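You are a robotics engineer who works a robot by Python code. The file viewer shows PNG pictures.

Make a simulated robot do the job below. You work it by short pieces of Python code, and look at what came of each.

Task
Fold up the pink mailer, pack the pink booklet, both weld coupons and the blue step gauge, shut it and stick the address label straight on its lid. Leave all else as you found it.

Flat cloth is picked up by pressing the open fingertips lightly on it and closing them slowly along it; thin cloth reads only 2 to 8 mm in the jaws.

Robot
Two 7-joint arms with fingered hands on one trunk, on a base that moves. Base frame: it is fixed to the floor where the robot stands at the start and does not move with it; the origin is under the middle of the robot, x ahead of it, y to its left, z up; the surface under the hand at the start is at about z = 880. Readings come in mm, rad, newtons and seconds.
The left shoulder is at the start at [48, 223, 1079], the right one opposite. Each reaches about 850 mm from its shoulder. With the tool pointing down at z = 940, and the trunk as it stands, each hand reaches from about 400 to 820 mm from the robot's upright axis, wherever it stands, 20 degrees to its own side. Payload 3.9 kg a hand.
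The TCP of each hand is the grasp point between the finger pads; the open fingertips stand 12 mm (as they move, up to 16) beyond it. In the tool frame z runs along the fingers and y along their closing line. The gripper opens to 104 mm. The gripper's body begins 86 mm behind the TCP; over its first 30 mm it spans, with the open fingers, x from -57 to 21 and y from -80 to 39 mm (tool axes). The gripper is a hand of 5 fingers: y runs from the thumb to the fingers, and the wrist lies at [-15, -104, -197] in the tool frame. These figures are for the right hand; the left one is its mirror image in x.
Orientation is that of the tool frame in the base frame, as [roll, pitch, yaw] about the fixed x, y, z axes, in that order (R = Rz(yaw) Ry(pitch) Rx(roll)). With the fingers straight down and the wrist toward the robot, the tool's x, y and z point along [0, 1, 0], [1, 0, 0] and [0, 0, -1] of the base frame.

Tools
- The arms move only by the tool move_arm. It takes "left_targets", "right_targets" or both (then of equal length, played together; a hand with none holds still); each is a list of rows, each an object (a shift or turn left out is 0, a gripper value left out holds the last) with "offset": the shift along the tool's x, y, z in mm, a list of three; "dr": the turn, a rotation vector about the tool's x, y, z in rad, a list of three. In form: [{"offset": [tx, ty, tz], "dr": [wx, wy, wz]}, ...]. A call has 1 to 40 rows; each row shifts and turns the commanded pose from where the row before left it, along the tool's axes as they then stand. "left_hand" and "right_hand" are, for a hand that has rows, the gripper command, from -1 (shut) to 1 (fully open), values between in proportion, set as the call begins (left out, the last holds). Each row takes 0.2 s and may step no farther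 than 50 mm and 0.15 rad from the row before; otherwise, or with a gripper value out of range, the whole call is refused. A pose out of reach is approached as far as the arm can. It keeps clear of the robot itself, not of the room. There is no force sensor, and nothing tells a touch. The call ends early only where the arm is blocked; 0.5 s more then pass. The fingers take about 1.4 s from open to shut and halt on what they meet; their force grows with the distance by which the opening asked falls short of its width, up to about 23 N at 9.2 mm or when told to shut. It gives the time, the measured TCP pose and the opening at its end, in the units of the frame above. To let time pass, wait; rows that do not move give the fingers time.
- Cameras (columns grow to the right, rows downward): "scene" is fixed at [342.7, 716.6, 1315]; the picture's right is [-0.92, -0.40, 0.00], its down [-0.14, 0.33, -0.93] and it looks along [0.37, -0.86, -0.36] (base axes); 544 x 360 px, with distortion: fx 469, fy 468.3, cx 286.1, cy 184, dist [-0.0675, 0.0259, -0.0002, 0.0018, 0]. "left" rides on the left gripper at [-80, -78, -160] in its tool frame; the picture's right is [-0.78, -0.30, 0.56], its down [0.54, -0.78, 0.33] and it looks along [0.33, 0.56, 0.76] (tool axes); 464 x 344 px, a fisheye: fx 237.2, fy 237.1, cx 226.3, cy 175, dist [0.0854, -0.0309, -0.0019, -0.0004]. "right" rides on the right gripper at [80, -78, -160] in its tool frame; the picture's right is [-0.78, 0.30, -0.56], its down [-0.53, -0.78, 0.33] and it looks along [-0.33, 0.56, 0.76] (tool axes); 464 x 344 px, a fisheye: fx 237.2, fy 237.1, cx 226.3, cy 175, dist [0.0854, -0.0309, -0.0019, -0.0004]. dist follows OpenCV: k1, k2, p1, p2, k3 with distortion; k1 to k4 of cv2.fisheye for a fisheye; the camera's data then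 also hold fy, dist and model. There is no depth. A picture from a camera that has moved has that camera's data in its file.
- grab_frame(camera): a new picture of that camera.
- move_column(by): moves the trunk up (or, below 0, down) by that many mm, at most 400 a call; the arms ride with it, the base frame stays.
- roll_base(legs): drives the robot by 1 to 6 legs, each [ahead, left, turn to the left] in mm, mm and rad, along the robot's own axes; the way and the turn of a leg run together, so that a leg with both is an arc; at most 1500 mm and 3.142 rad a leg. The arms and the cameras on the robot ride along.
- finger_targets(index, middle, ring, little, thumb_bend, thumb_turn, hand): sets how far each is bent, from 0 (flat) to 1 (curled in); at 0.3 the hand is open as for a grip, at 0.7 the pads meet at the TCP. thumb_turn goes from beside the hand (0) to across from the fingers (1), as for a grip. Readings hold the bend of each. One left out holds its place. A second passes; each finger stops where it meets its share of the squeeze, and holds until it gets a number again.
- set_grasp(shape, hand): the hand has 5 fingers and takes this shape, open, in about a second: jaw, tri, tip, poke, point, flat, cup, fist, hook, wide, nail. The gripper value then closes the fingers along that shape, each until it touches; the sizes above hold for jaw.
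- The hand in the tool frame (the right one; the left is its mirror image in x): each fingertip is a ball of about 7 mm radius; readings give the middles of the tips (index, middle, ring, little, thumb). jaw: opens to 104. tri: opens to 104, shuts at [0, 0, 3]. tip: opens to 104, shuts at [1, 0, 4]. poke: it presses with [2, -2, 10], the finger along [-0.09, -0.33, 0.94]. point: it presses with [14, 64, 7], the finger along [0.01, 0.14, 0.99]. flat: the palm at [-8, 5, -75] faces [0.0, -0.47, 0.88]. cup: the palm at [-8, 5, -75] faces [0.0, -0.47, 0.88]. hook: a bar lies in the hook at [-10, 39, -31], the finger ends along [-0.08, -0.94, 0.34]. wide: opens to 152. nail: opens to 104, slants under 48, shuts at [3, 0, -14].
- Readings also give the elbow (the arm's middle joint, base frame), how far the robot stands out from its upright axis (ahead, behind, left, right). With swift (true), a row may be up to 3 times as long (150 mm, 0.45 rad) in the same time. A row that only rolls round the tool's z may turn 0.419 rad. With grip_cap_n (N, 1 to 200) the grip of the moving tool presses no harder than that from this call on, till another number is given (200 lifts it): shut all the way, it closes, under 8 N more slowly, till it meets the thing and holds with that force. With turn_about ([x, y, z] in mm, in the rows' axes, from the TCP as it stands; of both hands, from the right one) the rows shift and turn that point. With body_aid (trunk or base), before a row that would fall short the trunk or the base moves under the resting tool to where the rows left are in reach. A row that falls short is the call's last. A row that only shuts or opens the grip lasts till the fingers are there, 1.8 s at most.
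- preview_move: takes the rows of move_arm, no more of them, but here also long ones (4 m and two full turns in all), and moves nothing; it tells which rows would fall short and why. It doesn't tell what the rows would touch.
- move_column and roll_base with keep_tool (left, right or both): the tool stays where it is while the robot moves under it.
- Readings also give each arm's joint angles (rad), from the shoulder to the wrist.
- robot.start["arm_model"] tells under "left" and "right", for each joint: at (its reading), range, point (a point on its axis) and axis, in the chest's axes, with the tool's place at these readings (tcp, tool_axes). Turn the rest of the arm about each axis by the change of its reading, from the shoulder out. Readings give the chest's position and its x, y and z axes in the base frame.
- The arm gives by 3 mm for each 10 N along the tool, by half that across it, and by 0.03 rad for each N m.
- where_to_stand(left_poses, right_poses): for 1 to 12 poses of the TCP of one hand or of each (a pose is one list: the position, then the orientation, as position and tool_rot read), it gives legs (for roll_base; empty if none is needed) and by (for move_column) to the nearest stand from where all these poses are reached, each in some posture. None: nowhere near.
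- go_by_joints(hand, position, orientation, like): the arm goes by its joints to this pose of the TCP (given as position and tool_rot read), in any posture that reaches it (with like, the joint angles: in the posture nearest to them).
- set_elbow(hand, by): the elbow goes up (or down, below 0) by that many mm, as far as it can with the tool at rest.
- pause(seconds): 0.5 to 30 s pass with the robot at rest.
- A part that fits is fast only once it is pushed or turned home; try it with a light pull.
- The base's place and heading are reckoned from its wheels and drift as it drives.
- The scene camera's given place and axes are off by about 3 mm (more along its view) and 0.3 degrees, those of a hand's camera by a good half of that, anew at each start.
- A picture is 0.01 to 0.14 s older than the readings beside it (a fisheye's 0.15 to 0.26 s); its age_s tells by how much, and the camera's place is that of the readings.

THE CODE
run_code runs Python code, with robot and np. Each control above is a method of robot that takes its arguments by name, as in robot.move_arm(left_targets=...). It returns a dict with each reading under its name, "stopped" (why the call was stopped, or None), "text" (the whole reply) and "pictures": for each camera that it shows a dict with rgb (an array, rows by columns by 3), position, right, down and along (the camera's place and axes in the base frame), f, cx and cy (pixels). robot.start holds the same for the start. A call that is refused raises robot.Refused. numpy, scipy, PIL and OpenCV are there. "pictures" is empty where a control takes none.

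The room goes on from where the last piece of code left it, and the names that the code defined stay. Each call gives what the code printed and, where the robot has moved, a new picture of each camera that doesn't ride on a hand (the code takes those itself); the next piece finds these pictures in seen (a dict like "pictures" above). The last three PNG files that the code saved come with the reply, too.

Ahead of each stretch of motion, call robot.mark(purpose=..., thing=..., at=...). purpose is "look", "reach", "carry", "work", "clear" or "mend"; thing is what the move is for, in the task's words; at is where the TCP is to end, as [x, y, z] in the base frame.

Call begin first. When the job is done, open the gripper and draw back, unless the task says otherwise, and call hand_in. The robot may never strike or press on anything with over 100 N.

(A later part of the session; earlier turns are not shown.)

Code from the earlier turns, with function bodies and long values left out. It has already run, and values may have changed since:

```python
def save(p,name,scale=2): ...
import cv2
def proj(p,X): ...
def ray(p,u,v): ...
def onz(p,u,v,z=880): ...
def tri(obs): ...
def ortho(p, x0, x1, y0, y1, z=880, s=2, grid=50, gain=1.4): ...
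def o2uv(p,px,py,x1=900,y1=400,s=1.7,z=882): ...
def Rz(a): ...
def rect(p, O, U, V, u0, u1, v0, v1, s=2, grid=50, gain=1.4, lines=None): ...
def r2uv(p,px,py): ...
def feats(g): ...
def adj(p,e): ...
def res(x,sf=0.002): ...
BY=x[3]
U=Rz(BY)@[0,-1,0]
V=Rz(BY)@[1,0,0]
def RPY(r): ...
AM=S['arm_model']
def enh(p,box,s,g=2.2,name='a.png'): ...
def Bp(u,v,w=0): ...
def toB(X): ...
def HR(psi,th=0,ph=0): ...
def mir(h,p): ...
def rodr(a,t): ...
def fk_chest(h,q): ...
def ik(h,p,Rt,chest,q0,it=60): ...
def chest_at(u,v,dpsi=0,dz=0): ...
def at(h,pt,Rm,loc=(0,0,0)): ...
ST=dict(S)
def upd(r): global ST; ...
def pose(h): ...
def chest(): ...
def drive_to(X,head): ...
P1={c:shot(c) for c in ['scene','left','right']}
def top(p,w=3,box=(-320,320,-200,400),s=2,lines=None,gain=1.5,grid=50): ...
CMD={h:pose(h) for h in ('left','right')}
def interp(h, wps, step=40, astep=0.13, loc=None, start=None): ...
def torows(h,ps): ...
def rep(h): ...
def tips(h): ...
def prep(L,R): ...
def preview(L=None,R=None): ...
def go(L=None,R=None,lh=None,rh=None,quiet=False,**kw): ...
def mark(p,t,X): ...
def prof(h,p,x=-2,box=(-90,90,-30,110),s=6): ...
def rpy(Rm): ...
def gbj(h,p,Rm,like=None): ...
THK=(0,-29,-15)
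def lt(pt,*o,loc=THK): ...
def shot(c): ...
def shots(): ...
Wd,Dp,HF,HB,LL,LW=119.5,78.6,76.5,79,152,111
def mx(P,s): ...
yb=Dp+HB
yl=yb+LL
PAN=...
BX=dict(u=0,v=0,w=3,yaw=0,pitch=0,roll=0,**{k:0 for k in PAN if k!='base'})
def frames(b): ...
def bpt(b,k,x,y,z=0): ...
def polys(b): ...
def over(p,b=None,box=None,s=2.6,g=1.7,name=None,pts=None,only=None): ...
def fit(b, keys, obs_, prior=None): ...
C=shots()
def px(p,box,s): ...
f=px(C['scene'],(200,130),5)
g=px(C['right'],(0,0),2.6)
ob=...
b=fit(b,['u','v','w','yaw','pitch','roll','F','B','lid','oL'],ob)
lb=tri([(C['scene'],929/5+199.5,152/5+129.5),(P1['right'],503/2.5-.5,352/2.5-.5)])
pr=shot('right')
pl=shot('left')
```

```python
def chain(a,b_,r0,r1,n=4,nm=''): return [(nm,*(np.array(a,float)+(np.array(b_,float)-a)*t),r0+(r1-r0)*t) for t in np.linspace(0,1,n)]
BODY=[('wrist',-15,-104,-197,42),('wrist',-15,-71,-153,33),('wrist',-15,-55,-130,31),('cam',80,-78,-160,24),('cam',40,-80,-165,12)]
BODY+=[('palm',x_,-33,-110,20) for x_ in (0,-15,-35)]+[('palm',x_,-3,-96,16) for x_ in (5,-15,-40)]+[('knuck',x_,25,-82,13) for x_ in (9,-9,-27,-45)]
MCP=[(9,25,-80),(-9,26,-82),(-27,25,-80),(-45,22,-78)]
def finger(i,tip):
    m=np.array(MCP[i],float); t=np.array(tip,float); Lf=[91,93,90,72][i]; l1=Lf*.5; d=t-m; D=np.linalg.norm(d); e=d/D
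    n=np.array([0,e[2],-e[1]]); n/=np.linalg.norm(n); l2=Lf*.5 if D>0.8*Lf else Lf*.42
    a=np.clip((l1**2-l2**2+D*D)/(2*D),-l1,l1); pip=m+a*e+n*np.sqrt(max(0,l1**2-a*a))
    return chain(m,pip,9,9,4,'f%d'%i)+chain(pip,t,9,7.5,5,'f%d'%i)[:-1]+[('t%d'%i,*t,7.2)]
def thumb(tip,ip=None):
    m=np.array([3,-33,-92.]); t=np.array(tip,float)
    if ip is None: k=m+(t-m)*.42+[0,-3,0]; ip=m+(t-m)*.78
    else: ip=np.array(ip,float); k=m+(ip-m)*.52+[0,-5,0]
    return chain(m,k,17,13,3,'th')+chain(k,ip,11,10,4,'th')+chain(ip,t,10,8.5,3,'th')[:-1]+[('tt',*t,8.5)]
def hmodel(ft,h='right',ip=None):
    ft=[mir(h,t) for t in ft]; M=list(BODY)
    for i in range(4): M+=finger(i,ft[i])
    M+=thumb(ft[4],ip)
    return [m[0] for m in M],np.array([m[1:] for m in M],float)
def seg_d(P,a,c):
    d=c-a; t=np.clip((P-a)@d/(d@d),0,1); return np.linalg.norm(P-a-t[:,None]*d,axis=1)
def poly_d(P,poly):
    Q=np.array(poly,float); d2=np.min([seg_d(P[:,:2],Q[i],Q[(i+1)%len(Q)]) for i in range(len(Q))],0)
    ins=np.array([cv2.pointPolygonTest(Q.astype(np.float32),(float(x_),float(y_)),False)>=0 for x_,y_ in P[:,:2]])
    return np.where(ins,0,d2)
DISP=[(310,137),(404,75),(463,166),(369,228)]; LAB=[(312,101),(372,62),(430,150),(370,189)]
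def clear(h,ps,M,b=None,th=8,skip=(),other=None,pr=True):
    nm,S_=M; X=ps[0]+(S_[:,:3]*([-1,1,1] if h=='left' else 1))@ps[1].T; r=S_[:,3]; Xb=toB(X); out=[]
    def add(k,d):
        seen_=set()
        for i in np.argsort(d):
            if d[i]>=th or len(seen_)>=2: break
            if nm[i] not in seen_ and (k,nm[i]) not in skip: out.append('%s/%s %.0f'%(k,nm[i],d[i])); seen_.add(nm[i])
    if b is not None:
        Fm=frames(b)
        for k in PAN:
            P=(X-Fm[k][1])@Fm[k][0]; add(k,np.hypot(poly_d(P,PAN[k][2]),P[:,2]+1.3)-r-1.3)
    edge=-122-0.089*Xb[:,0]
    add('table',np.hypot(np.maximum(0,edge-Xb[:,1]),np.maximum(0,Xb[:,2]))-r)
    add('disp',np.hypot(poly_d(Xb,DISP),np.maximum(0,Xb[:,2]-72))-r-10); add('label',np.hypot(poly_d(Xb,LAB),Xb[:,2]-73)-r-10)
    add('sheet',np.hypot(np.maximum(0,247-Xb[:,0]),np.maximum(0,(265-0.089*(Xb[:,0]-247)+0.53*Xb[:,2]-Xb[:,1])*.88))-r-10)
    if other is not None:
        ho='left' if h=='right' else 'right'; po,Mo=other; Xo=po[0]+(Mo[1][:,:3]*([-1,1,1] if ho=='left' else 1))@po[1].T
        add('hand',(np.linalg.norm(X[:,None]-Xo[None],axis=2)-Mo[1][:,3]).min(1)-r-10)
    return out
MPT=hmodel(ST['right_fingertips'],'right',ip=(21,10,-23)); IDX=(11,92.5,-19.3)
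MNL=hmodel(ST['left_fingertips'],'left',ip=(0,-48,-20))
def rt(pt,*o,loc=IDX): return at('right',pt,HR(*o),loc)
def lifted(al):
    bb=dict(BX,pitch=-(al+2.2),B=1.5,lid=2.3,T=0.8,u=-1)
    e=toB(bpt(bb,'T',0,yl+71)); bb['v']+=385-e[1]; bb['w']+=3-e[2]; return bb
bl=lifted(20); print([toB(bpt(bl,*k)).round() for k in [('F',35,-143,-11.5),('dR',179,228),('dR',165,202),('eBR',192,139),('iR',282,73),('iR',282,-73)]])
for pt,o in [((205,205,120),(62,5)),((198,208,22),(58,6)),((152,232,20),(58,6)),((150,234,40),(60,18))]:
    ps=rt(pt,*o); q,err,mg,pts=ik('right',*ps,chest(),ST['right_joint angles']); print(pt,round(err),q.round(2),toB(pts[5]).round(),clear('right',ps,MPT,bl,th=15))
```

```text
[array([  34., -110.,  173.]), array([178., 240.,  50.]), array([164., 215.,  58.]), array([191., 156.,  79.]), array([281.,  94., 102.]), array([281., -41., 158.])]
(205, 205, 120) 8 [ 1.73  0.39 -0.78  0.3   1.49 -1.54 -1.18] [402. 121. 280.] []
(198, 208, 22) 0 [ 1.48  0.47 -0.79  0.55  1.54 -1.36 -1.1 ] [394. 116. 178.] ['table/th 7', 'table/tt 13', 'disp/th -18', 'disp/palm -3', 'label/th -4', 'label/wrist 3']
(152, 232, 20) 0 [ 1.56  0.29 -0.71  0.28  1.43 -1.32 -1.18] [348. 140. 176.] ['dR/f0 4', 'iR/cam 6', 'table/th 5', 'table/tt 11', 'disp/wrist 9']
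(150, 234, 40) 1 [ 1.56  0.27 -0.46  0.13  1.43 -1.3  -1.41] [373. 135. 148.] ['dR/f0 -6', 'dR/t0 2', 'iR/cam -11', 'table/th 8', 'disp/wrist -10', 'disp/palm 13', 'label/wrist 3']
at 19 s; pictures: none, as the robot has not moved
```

```python
FA=np.array([0,0.75,0.66]);FA/=np.linalg.norm(FA)
def FR(h,head,slant,roll):
    # finger heading (deg, left +), slant below horizontal, roll about the finger (+: index side up)
    return HR(head,41.3-slant)@rodr(FA,np.radians(roll)*(1 if h=='right' else -1))
print(toB(Bp(0,0)+FR('right',0,0,30)@[100,0,0]))
def minclear(h,ps,M,b,skipn=()):
    o=clear(h,ps,M,b,th=60); d={}
    for s_ in o:
        k,v=s_.split(); 
        if k in skipn: continue
        d[k]=float(v)
    return d
sh=chest()[0]+chest()[1]@np.array(AM['right']['point'][1]); print(toB(sh))
best=[]
for al in (20,25,30):
  bl=lifted(al); E=toB(bpt(bl,'dR',175,218))
  for head in (50,58,66):
    for slant in (30,38):
      for roll in (0,25,45):
        Rm=FR('right',head,slant,roll); f_=Rm@FA; fb=np.array([f_@U,f_@V,f_[2]])
        tipp=E+fb*32+[0,0,-17]; pre=tipp-fb*48
        a1=at('right',tipp,Rm,IDX); a0=at('right',pre,Rm,IDX)
        d=np.linalg.norm(a1[0]+Rm@[-15,-104,-197]-sh)
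        c={**minclear('right',a0,MPT,bl,('dR/f0','dR/t0'))}
        for k,v in minclear('right',a1,MPT,bl,('dR/f0','dR/t0')).items(): c[k]=min(v,c.get(k,99))
        k=min(c,key=c.get); best.append((c[k],k,round(d),al,head,slant,roll,tipp.round()))
for x_ in sorted([x_ for x_ in best if x_[2]<628],key=lambda t:-t[0])[:12]: print(x_)
```

```text
[-8.66025404e+01  4.16934847e-02  4.99999826e+01]
[ 221.666171   -475.95358109  198.99081   ]
(19.0, 'iR/th', 620, 25, 50, 38, 25, array([155., 252.,  30.]))
(12.0, 'iR/th', 614, 25, 50, 38, 45, array([155., 252.,  30.]))
(9.0, 'iR/cam', 626, 30, 50, 38, 25, array([155., 258.,  43.]))
(8.0, 'disp/wrist', 616, 20, 50, 38, 25, array([155., 247.,  17.]))
(8.0, 'disp/palm', 613, 30, 50, 30, 45, array([153., 259.,  46.]))
(8.0, 'iR/wrist', 620, 30, 50, 38, 45, array([155., 258.,  43.]))
(6.0, 'table/th', 619, 20, 50, 38, 0, array([155., 247.,  17.]))
(4.0, 'disp/wrist', 610, 20, 50, 38, 45, array([155., 247.,  17.]))
(-1.0, 'disp/wrist', 613, 25, 50, 30, 25, array([153., 253.,  34.]))
(-4.0, 'iR/cam', 624, 25, 50, 38, 0, array([155., 252.,  30.]))
(-5.0, 'disp/wrist', 608, 25, 50, 30, 45, array([153., 253.,  34.]))
(-11.0, 'iR/cam', 621, 30, 50, 30, 0, array([153., 259.,  46.]))
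at 19 s; pictures: none, as the robot has not moved
```

```python
als=np.interp(np.arange(1,15),[0,4,14],[4,7,25])
L=[]
for al in als:
    pt=toB(bpt(lifted(al),'F',35,-142,-11.5))+[0,1,0]; L.append(lt(pt,-42,32-(al-4)*0.9))
RF=FR('right',50,38,25); f_=RF@FA; fb=np.array([f_@U,f_@V,f_[2]])
E=toB(bpt(lifted(25),'dR',175,218)); tipp=E+fb*32+[0,0,-17]; pre=tipp-fb*50
R=interp('right',[at('right',(150,150,165),FR('right',55,38,12),IDX),at('right',pre+[8,-8,50],RF,IDX),at('right',pre,RF,IDX)+(15,)],step=35,loc=IDX)
preview(L,R)
ps,n=prep(L,R)
for i in range(n): print(i,toB(ps['left'][i][0]).round(),clear('right',ps['right'][i],MPT,lifted(als[min(i,13)]),th=20,other=(ps['left'][i],MNL)),clear('left',ps['left'][i],MNL,lifted(als[min(i,13)]),th=5))
```

```text
14 rows: every row is in reach
left fingertips at the last pose, as now bent (base frame): [[503.0, -306.0, 1109.0], [491.0, -268.0, 1135.0], [503.0, -256.0, 1142.0], [511.0, -248.0, 1148.0], [474.0, -258.0, 1096.0]]
right fingertips at the last pose, as now bent (base frame): [[733.0, -497.0, 940.0], [647.0, -557.0, 968.0], [649.0, -573.0, 968.0], [652.0, -584.0, 967.0], [674.0, -511.0, 949.0]]
0 [  56. -112.   39.] [] ['F/th -3', 'F/tt 1']
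1 [  56. -111.   46.] [] ['F/th -3', 'F/tt 1']
2 [  56. -110.   52.] [] ['F/th -3', 'F/tt 1']
3 [  56. -110.   59.] [] ['F/th -3', 'F/tt 1']
4 [  56. -108.   74.] [] ['F/th -3', 'F/tt 1']
5 [  56. -105.   89.] [] ['F/th -3', 'F/tt 1']
6 [  56. -102.  105.] [] ['F/th -3', 'F/tt 1']
7 [ 56. -99. 120.] [] ['F/th -3', 'F/tt 1']
8 [ 56. -95. 135.] [] ['F/th -3', 'F/tt 1']
9 [ 56. -91. 150.] [] ['F/th -3', 'F/tt 1']
10 [ 56. -86. 164.] ['dR/t0 17'] ['F/th -3', 'F/tt 1']
11 [ 55. -80. 179.] ['dR/t0 5', 'dR/f0 14'] ['F/th -3', 'F/tt 1']
12 [ 55. -74. 193.] ['dR/t0 5', 'dR/f0 13'] ['F/th -3', 'F/tt 1']
13 [ 55. -68. 207.] ['dR/t0 6', 'dR/f0 13', 'iR/th 18'] ['F/th -3', 'F/tt 1']
at 19 s; pictures: scene
```

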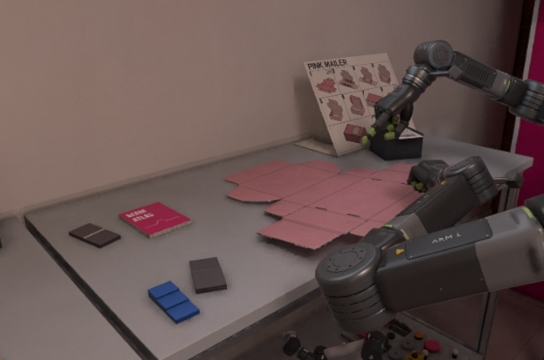

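```python
R=interp('right',[at('right',(150,150,165),FR('right',55,38,12),IDX),at('right',pre+[10,-8,50],RF,IDX),at('right',pre+[5,-2,0],RF,IDX)+(15,)],step=35,loc=IDX)
mark('work','pink mailer',L[-1][0])
go(L,R); print(tips('right')[0],tips('left')[4])
C=shots(); bl=lifted(25)
over(C['right'],bl,name='a.png'); over(C['scene'],bl,(200,60,520,260),4.5,name='b.png'); over(C['left'],bl,name='c.png',g=2.5)
```

```text
left tcp [ 56.9 -69.3 208.8] err [ 1.7 -1.1  1.3] rot err 0.003 w 43.1 q [ 1.78  0.35 -1.04  1.93  1.19 -1.47  0.8 ] elb [-319. -164.  232.]
right tcp [244.4 149.8  37.3] err [-0.1  0.  -0.8] rot err 0.004 w 50.7 q [ 1.59  0.6  -1.16  0.79  1.82 -1.26 -0.37] elb [ 395. -197.  173.]
[188.77149374 228.2327178   66.11621756] [ 36.526082   -94.97464147 217.2962973 ]
at 23 s; pictures: scene, a.png, b.png, c.png
```

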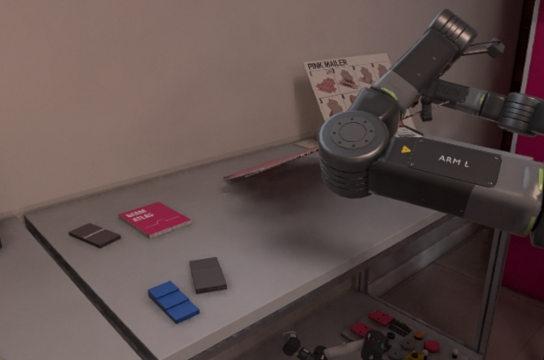

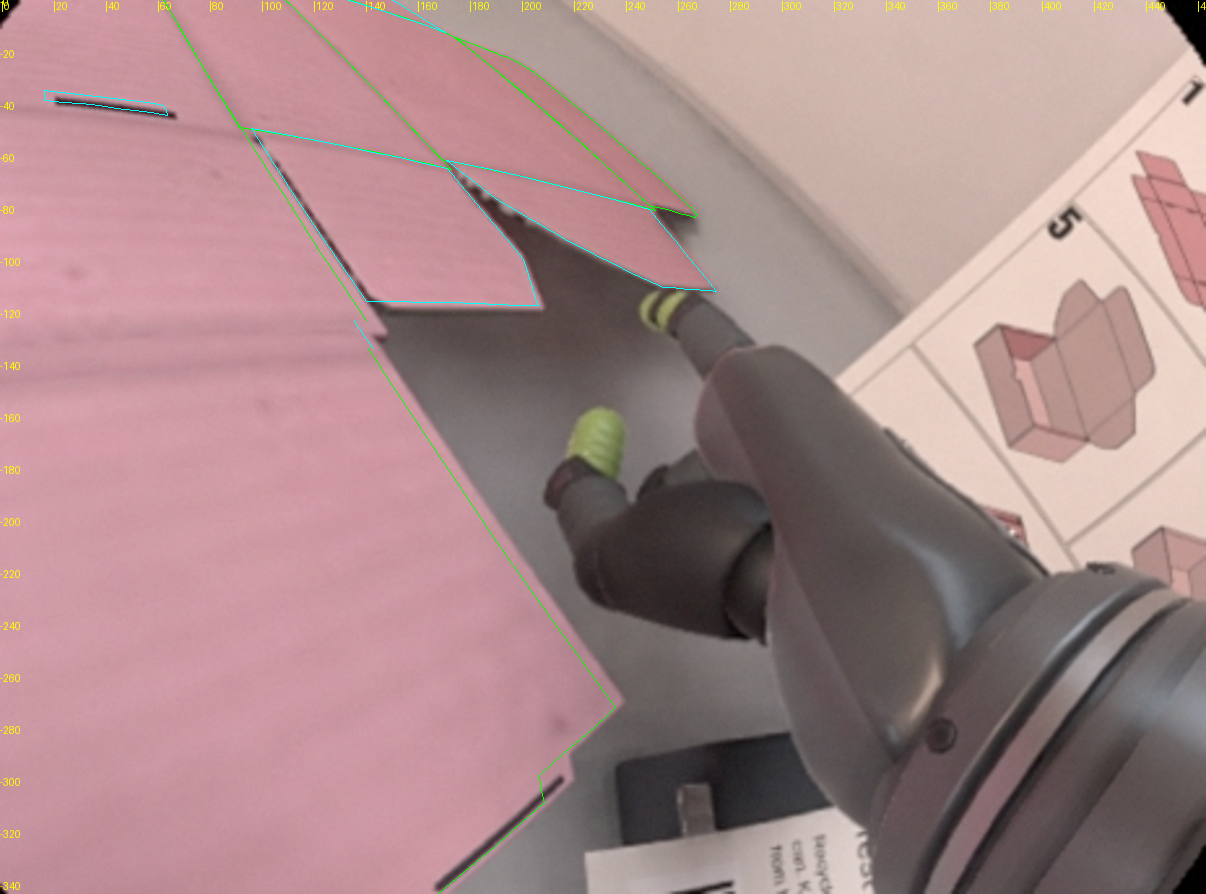

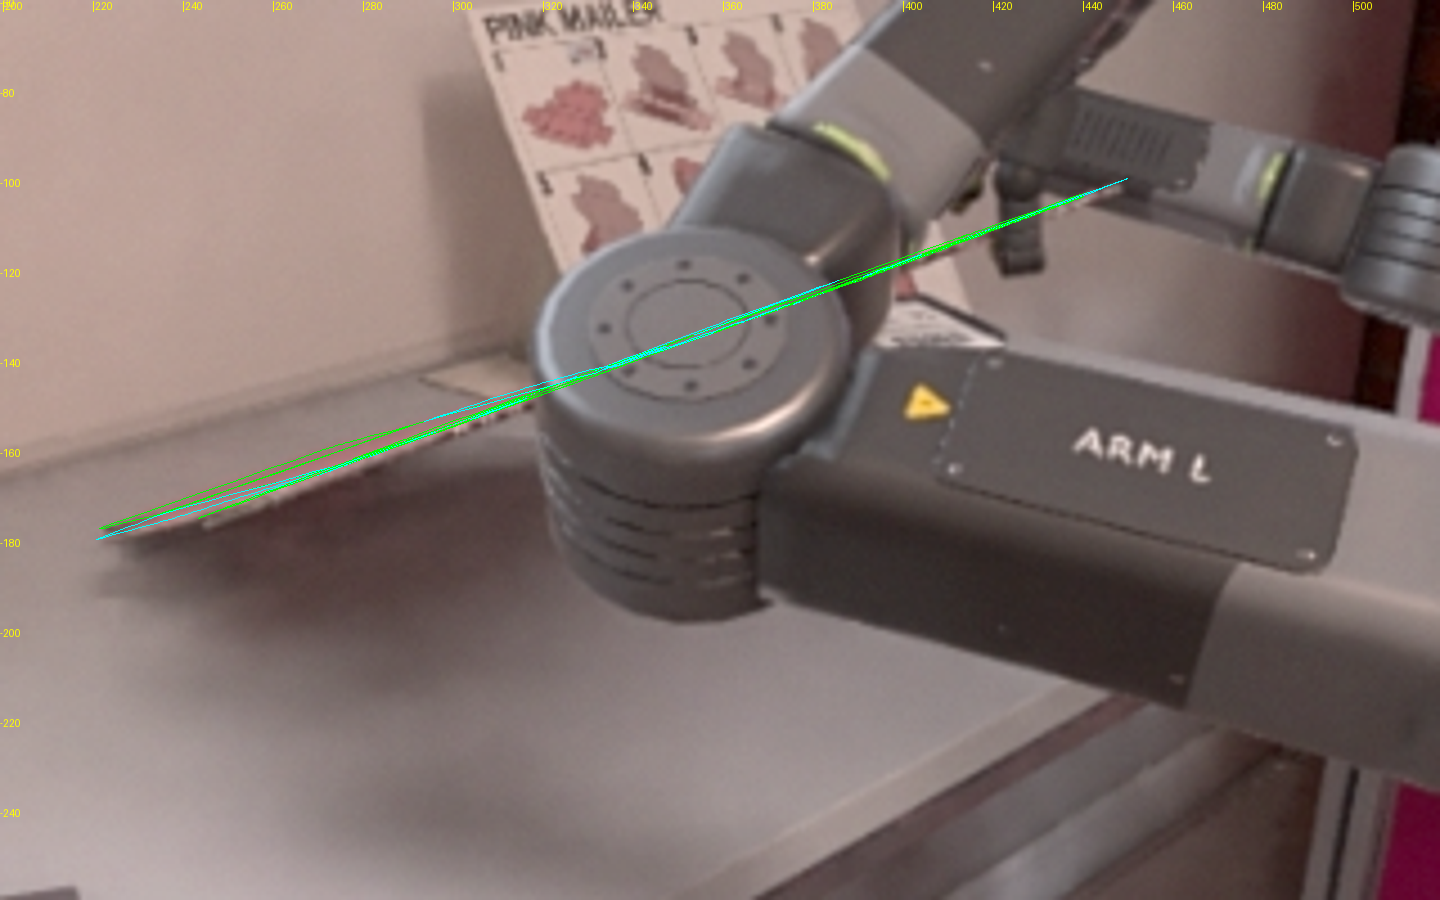

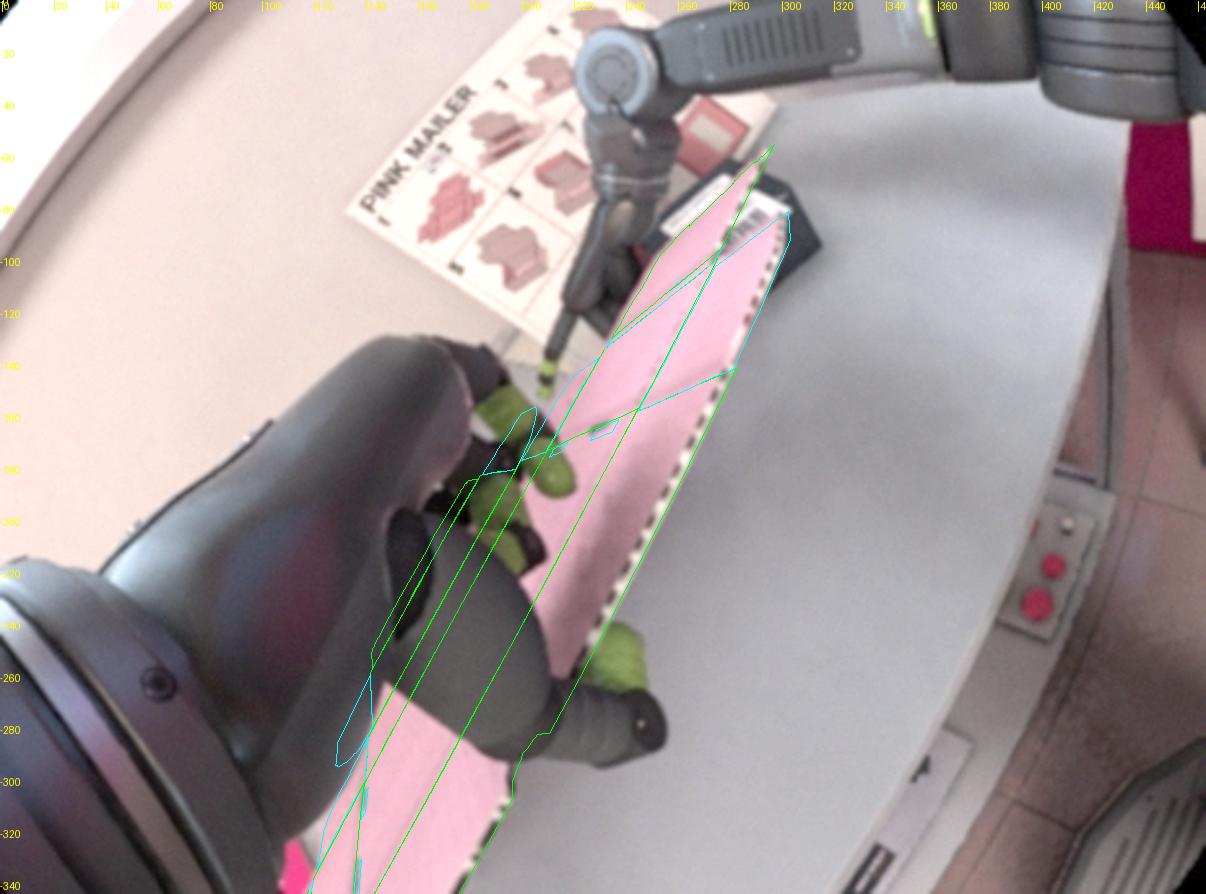

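```python
R=interp('right',[at('right',(181,234,46),RF,IDX),at('right',(154,248,31),RF,IDX)],step=16,loc=IDX)
for p_ in R: print(clear('right',p_,MPT,bl,th=15))
mark('reach','pink mailer lid',R[-1][0])
go(R=R); print(tips('right')[0])
als=np.linspace(25,0.5,11)[1:]
L=[lt(toB(bpt(lifted(al),'F',35,-142,-11.5))+[0,1,0],-42,32-(al-4)*0.9) for al in als]
L+=interp('left',[lt((35,-143,-13),-42,42)],start=L[-1],step=15,loc=THK)
RF2=FR('right',58,28,20)
R=[CMD['right']]*3+interp('right',[at('right',(150,236,58),RF2,IDX)],step=7,loc=IDX)
print(len(L),len(R)); 
for p_ in R[3:]: print(clear('right',p_,MPT,None,th=15))
preview(L,R)
pr=shot('right'); over(pr,bl,name='a.png')
```

```text
['dR/t0 9', 'dR/f0 13']
['dR/f0 10', 'dR/t0 10']
['dR/f0 7', 'dR/t0 12']
['dR/f0 4']
['dR/f0 1']
right tcp [209.1 174.1   9. ] err [0.5 0.6 0.7] rot err 0.004 w 50.8 q [ 1.57  0.46 -1.16  0.62  1.79 -1.22 -0.43] elb [ 352. -177.  166.]
[153.41605713 251.85065204  36.90227174]
11 8
[]
[]
[]
['disp/wrist 15']
['disp/wrist 14']
11 rows: every row is in reach
left fingertips at the last pose, as now bent (base frame): [[447.0, -281.0, 906.0], [432.0, -236.0, 910.0], [442.0, -221.0, 914.0], [449.0, -212.0, 918.0], [425.0, -244.0, 869.0]]
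right fingertips at the last pose, as now bent (base frame): [[756.0, -467.0, 943.0], [676.0, -543.0, 947.0], [681.0, -558.0, 947.0], [686.0, -569.0, 946.0], [697.0, -493.0, 934.0]]
at 25 s; pictures: scene, a.png
```

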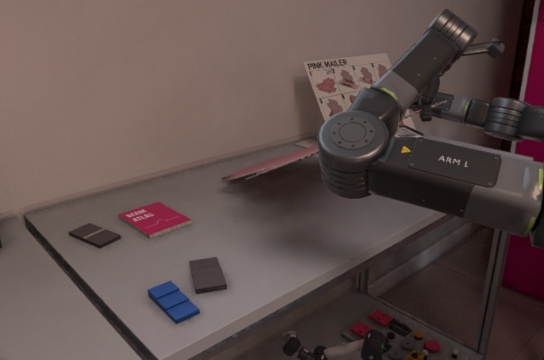

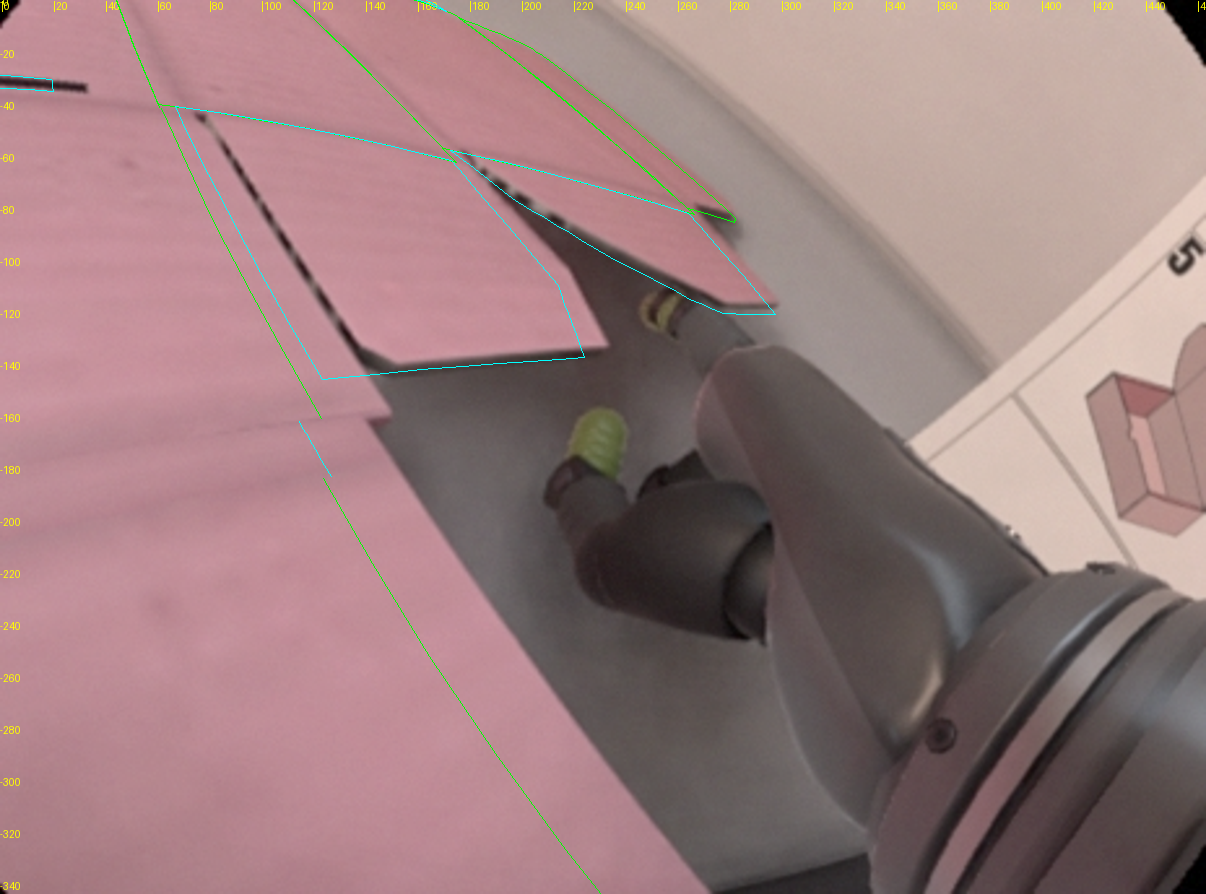

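```python
print(ST['right_fingertips'],ST['right_bend'])
mark('carry','pink mailer',L[-1][0])
go(L,R); print(tips('right')[0],tips('left')[4],ST['right_fingertips'])
C=shots(); bl=dict(BX,w=22,pitch=9)
over(C['right'],None,name='a.png'); over(C['scene'],None,(200,100,520,300),4.5,name='b.png'); over(C['left'],None,name='c.png',g=2.5)
```

```text
[[12.1, 95.9, -24.2], [-9.5, -7.2, -57.3], [-24.5, -9.5, -62.2], [-37.0, -9.9, -64.7], [16.5, 32.0, -25.4]] [0.0, 1.0, 0.99, 0.98, 0.99, 0.87]
left tcp [  56.6 -119.7   -2.8] err [ 0.4 -0.2  1.9] rot err 0.004 w 43.1 q [ 0.99  0.61 -1.4   2.38 -0.2  -1.    1.16] elb [-394. -258.   18.]
right tcp [215.6 177.6  17.4] err [ 1.5 -0.1 -1.2] rot err 0.005 w 51.5 q [ 1.55  0.43 -1.03  0.48  1.9  -1.27 -0.8 ] elb [ 344. -172.  165.]
[150.03857107 239.19020936  63.06977162] [  35.33644315 -143.93364307  -11.62367484] [[11.7, 97.0, -25.1], [-9.5, -7.2, -57.3], [-24.5, -9.5, -62.2], [-37.0, -9.9, -64.7], [16.5, 32.0, -25.4]]
at 27 s; pictures: scene, a.png, b.png, c.png
```

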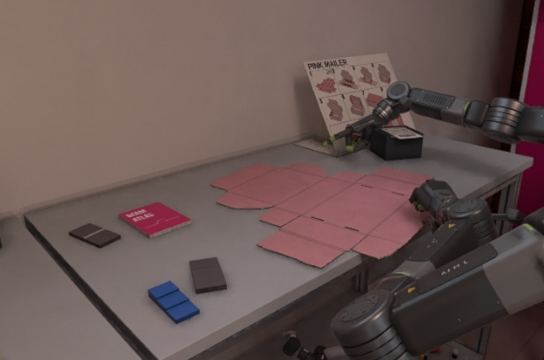

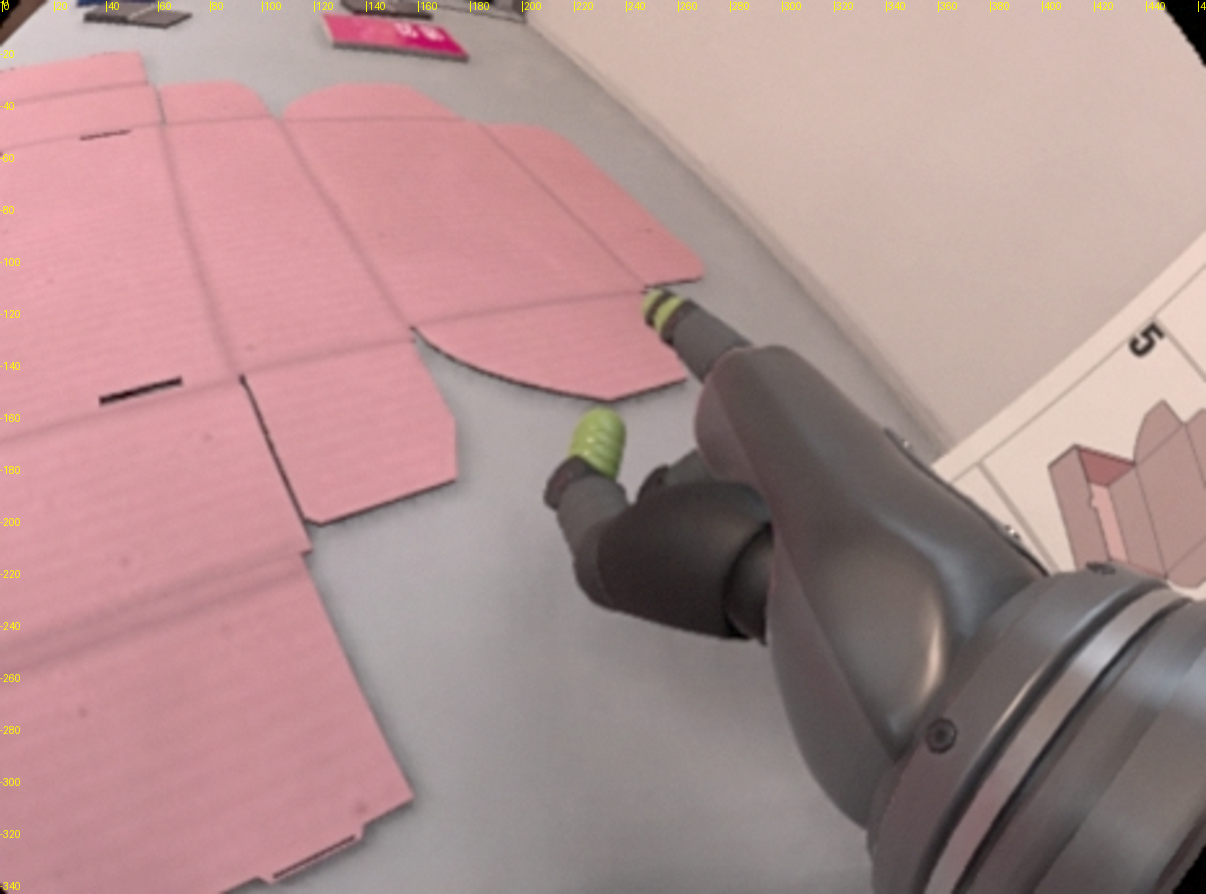

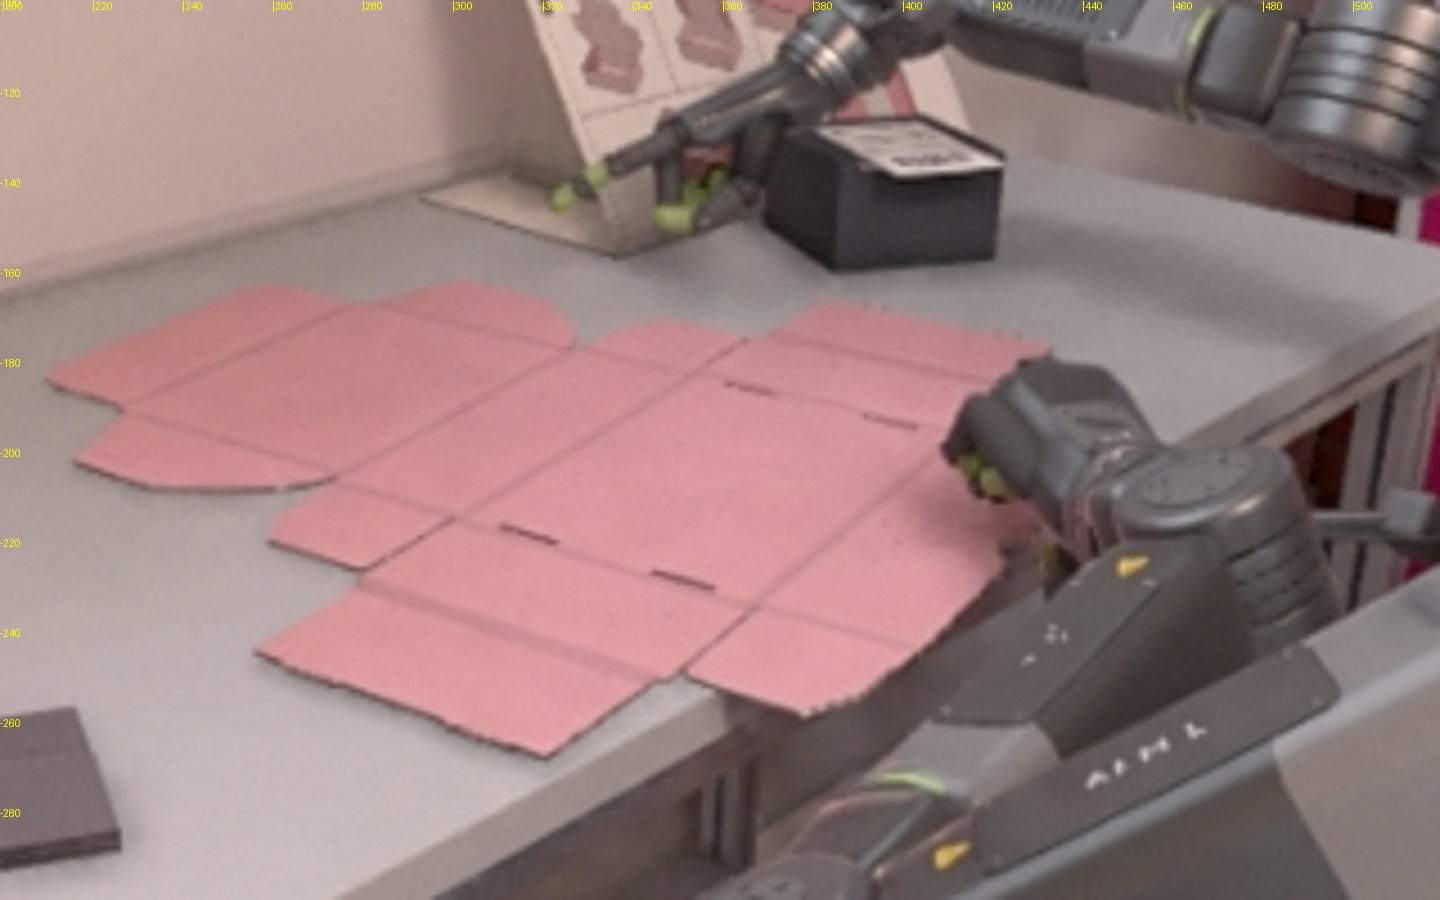

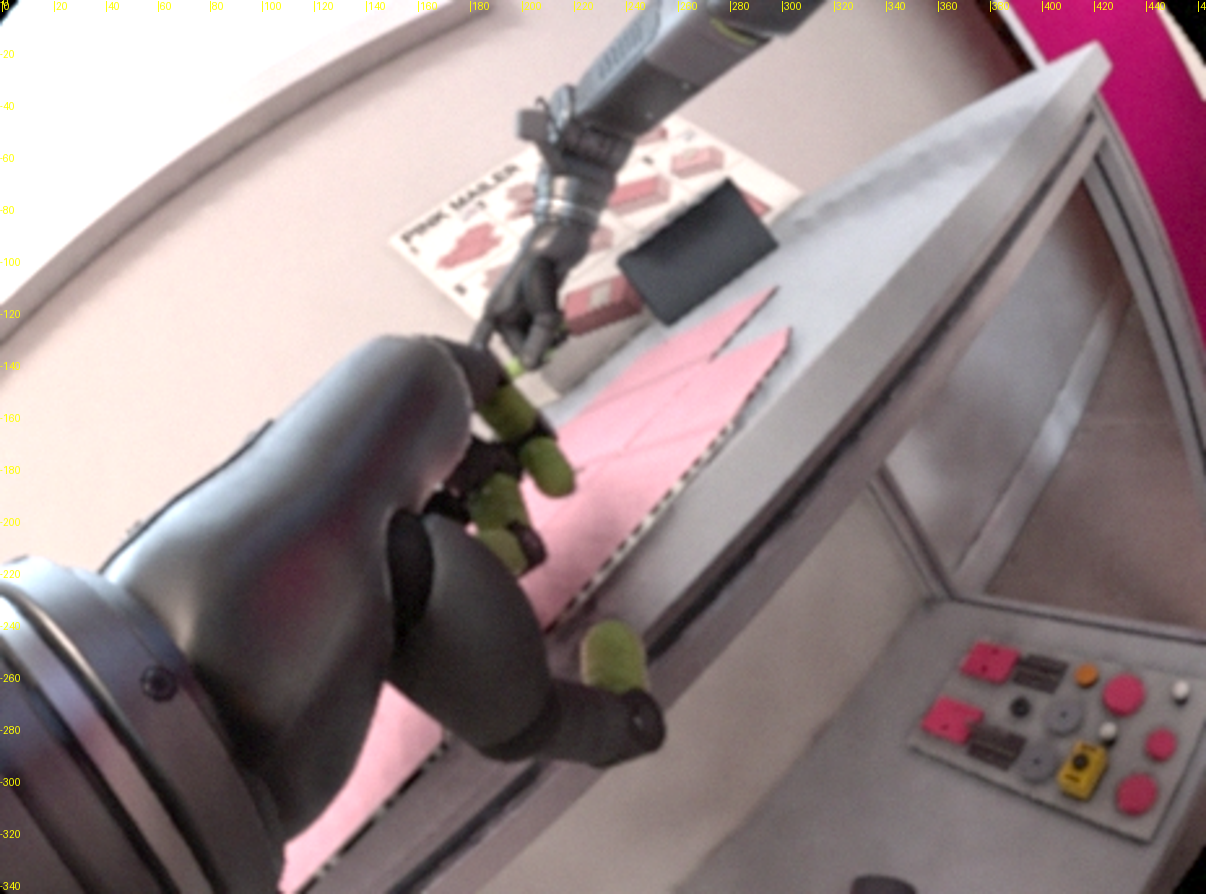

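```python
f=px(C['scene'],(200,100),4.5); g=px(C['right'],(0,0),2.6)
ob=[f('dL',-179,280,75,462),f('base',-Wd,Dp,453,520),f('base',-Wd,-Dp,757,608),f('iL',-282,73,255,651),f('iL',-282,-73,546,755),f('base',-115,42,528,535),f('base',-115,-42,683,580),f('base',115,42,750,389),f('base',115,-42,890,422),
 g('base',115,42,140,391),g('base',-115,42,105,135),g('iR',282,73,412,798),g('eBR',192,Dp+60,457,480),g('dR',179,280,686,379),g('base',Wd,Dp,238,376),g('iL',-282,73,138,52)]
b=fit(dict(BX),['u','v','w','yaw'],ob)
b1=fit(dict(BX),['u','v','w','yaw'],ob[9:])
b2=fit(dict(BX),['u','v','yaw'],ob[:9])
for x_ in (-192,-118,-60,0,35,118): p_=toB(bpt(b,'F',x_,-Dp-HF)); print(x_,p_.round(),'overhang',(-122-0.089*p_[0]-p_[1]).round())
over(C['right'],b,name='a.png'); over(C['left'],b,name='c.png',g=2.5)
```

```text
{'u': np.float64(-16.5), 'v': np.float64(10.1), 'w': np.float64(2.8), 'yaw': np.float64(5.4)} res [[-1.9, -0.0], [1.1, -0.3], [-0.7, -0.5], [-0.7, 0.9], [0.3, 1.5], [-0.1, -0.2], [0.5, 0.1], [0.0, -0.1], [0.4, -0.1], [-0.3, -0.0], [-0.3, 0.2], [0.4, 0.4], [0.0, -1.0], [1.4, 0.3], [-0.9, 0.3], [0.4, 0.3]]
{'u': np.float64(-17.0), 'v': np.float64(10.2), 'w': np.float64(2.1), 'yaw': np.float64(5.4)} res [[-0.1, 0.1], [-0.2, 0.4], [0.2, -0.2], [-0.2, -1.0], [1.0, 0.4], [-0.9, 0.4], [0.4, 0.6]]
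{'u': np.float64(-15.5), 'v': np.float64(10.3), 'yaw': np.float64(5.3)} res [[-1.6, -0.4], [1.2, -0.7], [-0.6, -0.8], [-0.6, 0.4], [0.2, 1.0], [0.0, -0.5], [0.6, -0.2], [0.3, -0.3], [0.7, -0.2]]
-192 [-193. -162.    3.] overhang 58.0
-118 [-119. -155.    3.] overhang 44.0
-60 [ -62. -150.    3.] overhang 33.0
0 [  -2. -144.    3.] overhang 22.0
35 [  33. -141.    3.] overhang 16.0
118 [ 116. -133.    3.] overhang 1.0
at 27 s; pictures: a.png, c.png
```

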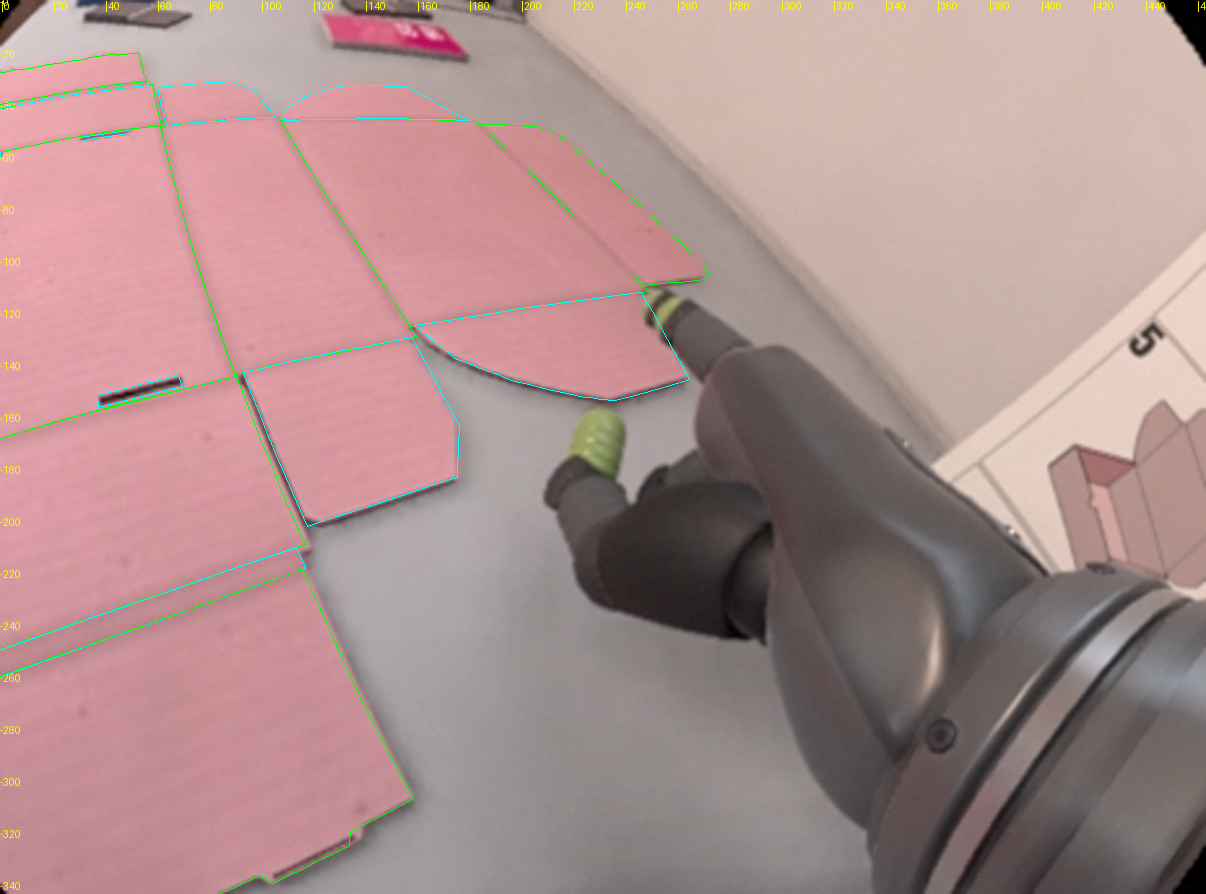

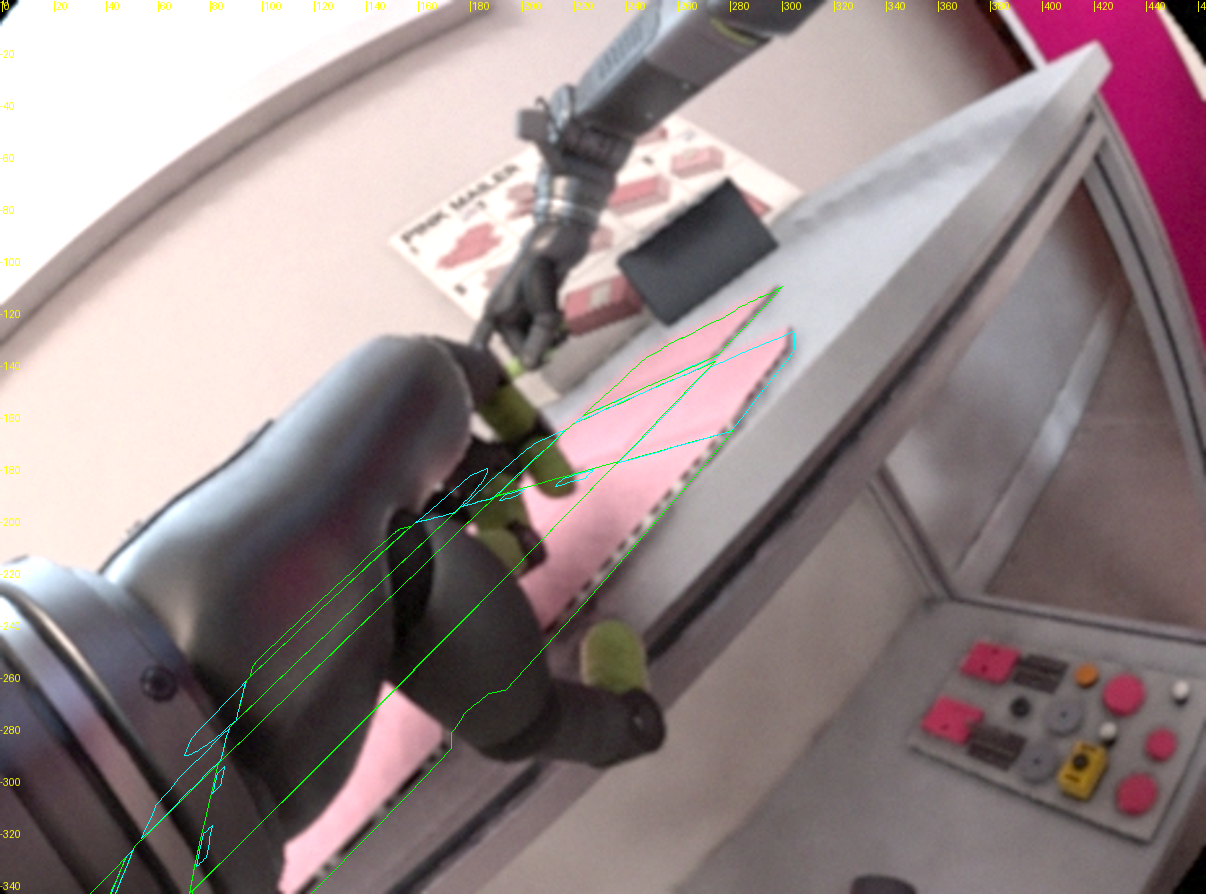

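```python
b.update(u=-16.5,v=10.1,w=2.5,yaw=5.4)
JAW=[[6,59,3],[-11,59,4],[-28,60,0],[-43,57,-19],[0,-60,2]]
MJO=hmodel(JAW)
def BP(b,u,v,w): # point in the blank's upright frame, w above the bench
    return toB(Bp(b['u'],b['v'],0)+Rz(BY+np.radians(b['yaw']))@[v,-u,w])
def hp(h,b,pt,psi,th=0,ph=0,loc=(0,0,0)): return at(h,BP(b,*pt),HR(psi+b['yaw'],th,ph),loc)
def arcF(be,u=-30,r=64,s=11.5):
    t=np.radians(be); return (u,-Dp-r*np.cos(t)-s*np.sin(t),2.5+r*np.sin(t)-s*np.cos(t))
hold=hp('right',b,(78,32,10),88)
print(clear('right',hold,MJO,b,th=5))
q=ST['left_joint angles']
for be in (0,15,30,50,70,90,105,120,130):
    th=np.interp(be,[0,60,130],[42,22,12]); ps=hp('left',b,arcF(be),-42,th,0,THK)
    q,err,mg,pts=ik('left',*ps,chest(),q); print(be,round(err,1),q.round(2),clear('left',ps,MNL,dict(b,F=be),th=8,other=(hold,MJO)),clear('right',hold,MJO,dict(b,F=be),th=8)[2:])
```

```text
['base/t1 -4', 'base/t0 -3', 'oR/tt -3', 'table/t1 -1', 'table/tt -0']
0 0.0 [ 0.7   0.75 -1.07  2.46 -0.13 -0.92  0.98] ['F/th -0', 'F/tt 1'] ['oR/tt -3', 'oR/th 7', 'table/t1 -1', 'table/tt -0']
15 0.0 [ 0.75  0.7  -1.    2.48  0.09 -1.07  0.85] ['F/tt 1', 'F/th 2'] ['oR/tt -3', 'oR/th 7', 'table/t1 -1', 'table/tt -0']
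30 0.0 [ 0.94  0.69 -1.04  2.48  0.27 -1.18  0.89] ['F/tt 1', 'F/th 5'] ['oR/tt -3', 'oR/th 7', 'table/t1 -1', 'table/tt -0']
50 0.0 [ 1.26  0.72 -1.2   2.41  0.5  -1.22  1.  ] ['F/tt 2', 'F/th 7'] ['oR/tt -3', 'oR/th 7', 'table/t1 -1', 'table/tt -0']
70 0.0 [ 1.45  0.71 -1.28  2.32  0.69 -1.19  1.01] ['F/tt 2', 'F/th 7'] ['oR/tt -3', 'oR/th 7', 'table/t1 -1', 'table/tt -0']
90 0.0 [ 1.52  0.7  -1.29  2.23  0.81 -1.17  0.95] ['F/tt 2', 'F/th 8'] ['oR/tt -3', 'oR/th 7', 'table/t1 -1', 'table/tt -0']
105 0.0 [ 1.54  0.68 -1.3   2.15  0.87 -1.15  0.89] ['F/tt 2', 'F/th 7'] ['oR/tt -3', 'oR/th 7', 'table/t1 -1', 'table/tt -0']
120 0.0 [ 1.54  0.66 -1.3   2.07  0.92 -1.14  0.82] ['F/tt 1', 'F/th 7'] ['oR/tt -3', 'oR/th 7', 'table/t1 -1', 'table/tt -0']
130 0.0 [ 1.54  0.64 -1.3   2.02  0.95 -1.14  0.78] ['F/tt 1', 'F/th 6', 'hand/f0 6'] ['oR/tt -3', 'oR/th 7', 'table/t1 -1', 'table/tt -0']
at 27 s; pictures: none, as the robot has not moved
```

```python
R=interp('right',[hp('right',b,(150,100,85),70,5),hp('right',b,(85,35,60),86)],step=40)
L=interp('left',[hp('left',b,(-30,-143,-13),-42,42,0,THK)],step=14,loc=THK)
preview(L,R)
mark('mend','pink mailer',hold[0])
go(L,R)
upd(robot.set_grasp(shape='jaw',hand='right'))
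go(R=interp('right',[hp('right',b,(78,32,16),88)],step=18),rh=1); print(ST['right_fingertips'])
for w_ in (12,9):
    go(R=[hp('right',b,(78,32,w_),88)]); print(ST['right_fingertips'],tips('right')[:,2].round(1))
C=shots(); over(C['right'],b,name='a.png'); over(C['left'],b,name='c.png',g=2.5)
```

```text
8 rows: every row is in reach
left fingertips at the last pose, as now bent (base frame): [[478.0, -217.0, 906.0], [459.0, -173.0, 910.0], [468.0, -158.0, 914.0], [474.0, -147.0, 918.0], [453.0, -181.0, 868.0]]
right fingertips at the last pose, as now bent (base frame): [[619.0, -235.0, 965.0], [612.0, -341.0, 997.0], [625.0, -348.0, 1002.0], [637.0, -351.0, 1005.0], [596.0, -297.0, 966.0]]
left tcp [ -13.1 -112.1   -4.7] err [ 1.  -2.3  0. ] rot err 0.004 w 43.1 q [ 0.95  0.83 -1.35  2.46 -0.24 -0.95  1.24] elb [-449. -299.   40.]
right tcp [66.  50.6 58.5] err [ 1.1 -2.3 -1.5] rot err 0.004 w 51.2 q [ 1.6   0.42 -1.16  1.17  1.82 -1.45 -0.86] elb [ 343. -169.  169.]
right tcp [57.6 48.7 15.8] err [-0.5 -0.6 -0.2] rot err 0.004 w 97.3 q [ 1.52  0.41 -1.18  1.18  1.8  -1.4  -0.92] elb [ 338. -170.  152.]
[[5.6, 58.2, 3.6], [-10.6, 59.1, 4.6], [-27.3, 59.2, 1.3], [-43.1, 53.9, -17.2], [0.5, -60.1, 1.6]]
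right tcp [58.5 48.  14.7] err [ 0.4 -1.3  2.7] rot err 0.005 w 96.8 q [ 1.52  0.41 -1.18  1.17  1.8  -1.39 -0.92] elb [ 339. -175.  154.]
[[5.6, 58.2, 3.6], [-9.9, 58.6, 3.8], [-27.3, 59.2, 1.3], [-43.1, 53.9, -17.2], [0.5, -60.1, 1.6]] [11.3 11.  13.5 32.  12.9]
right tcp [59.4 49.6 13.6] err [1.2 0.3 4.6] rot err 0.015 w 97.5 q [ 1.52  0.41 -1.18  1.17  1.81 -1.39 -0.93] elb [ 338. -176.  150.]
[[5.6, 58.2, 3.6], [-9.9, 58.6, 3.8], [-27.3, 59.2, 1.3], [-43.5, 53.7, -17.8], [0.5, -60.1, 1.6]] [10.8 10.7 13.2 32.3 11.1]
at 34 s; pictures: scene, a.png, c.png
```

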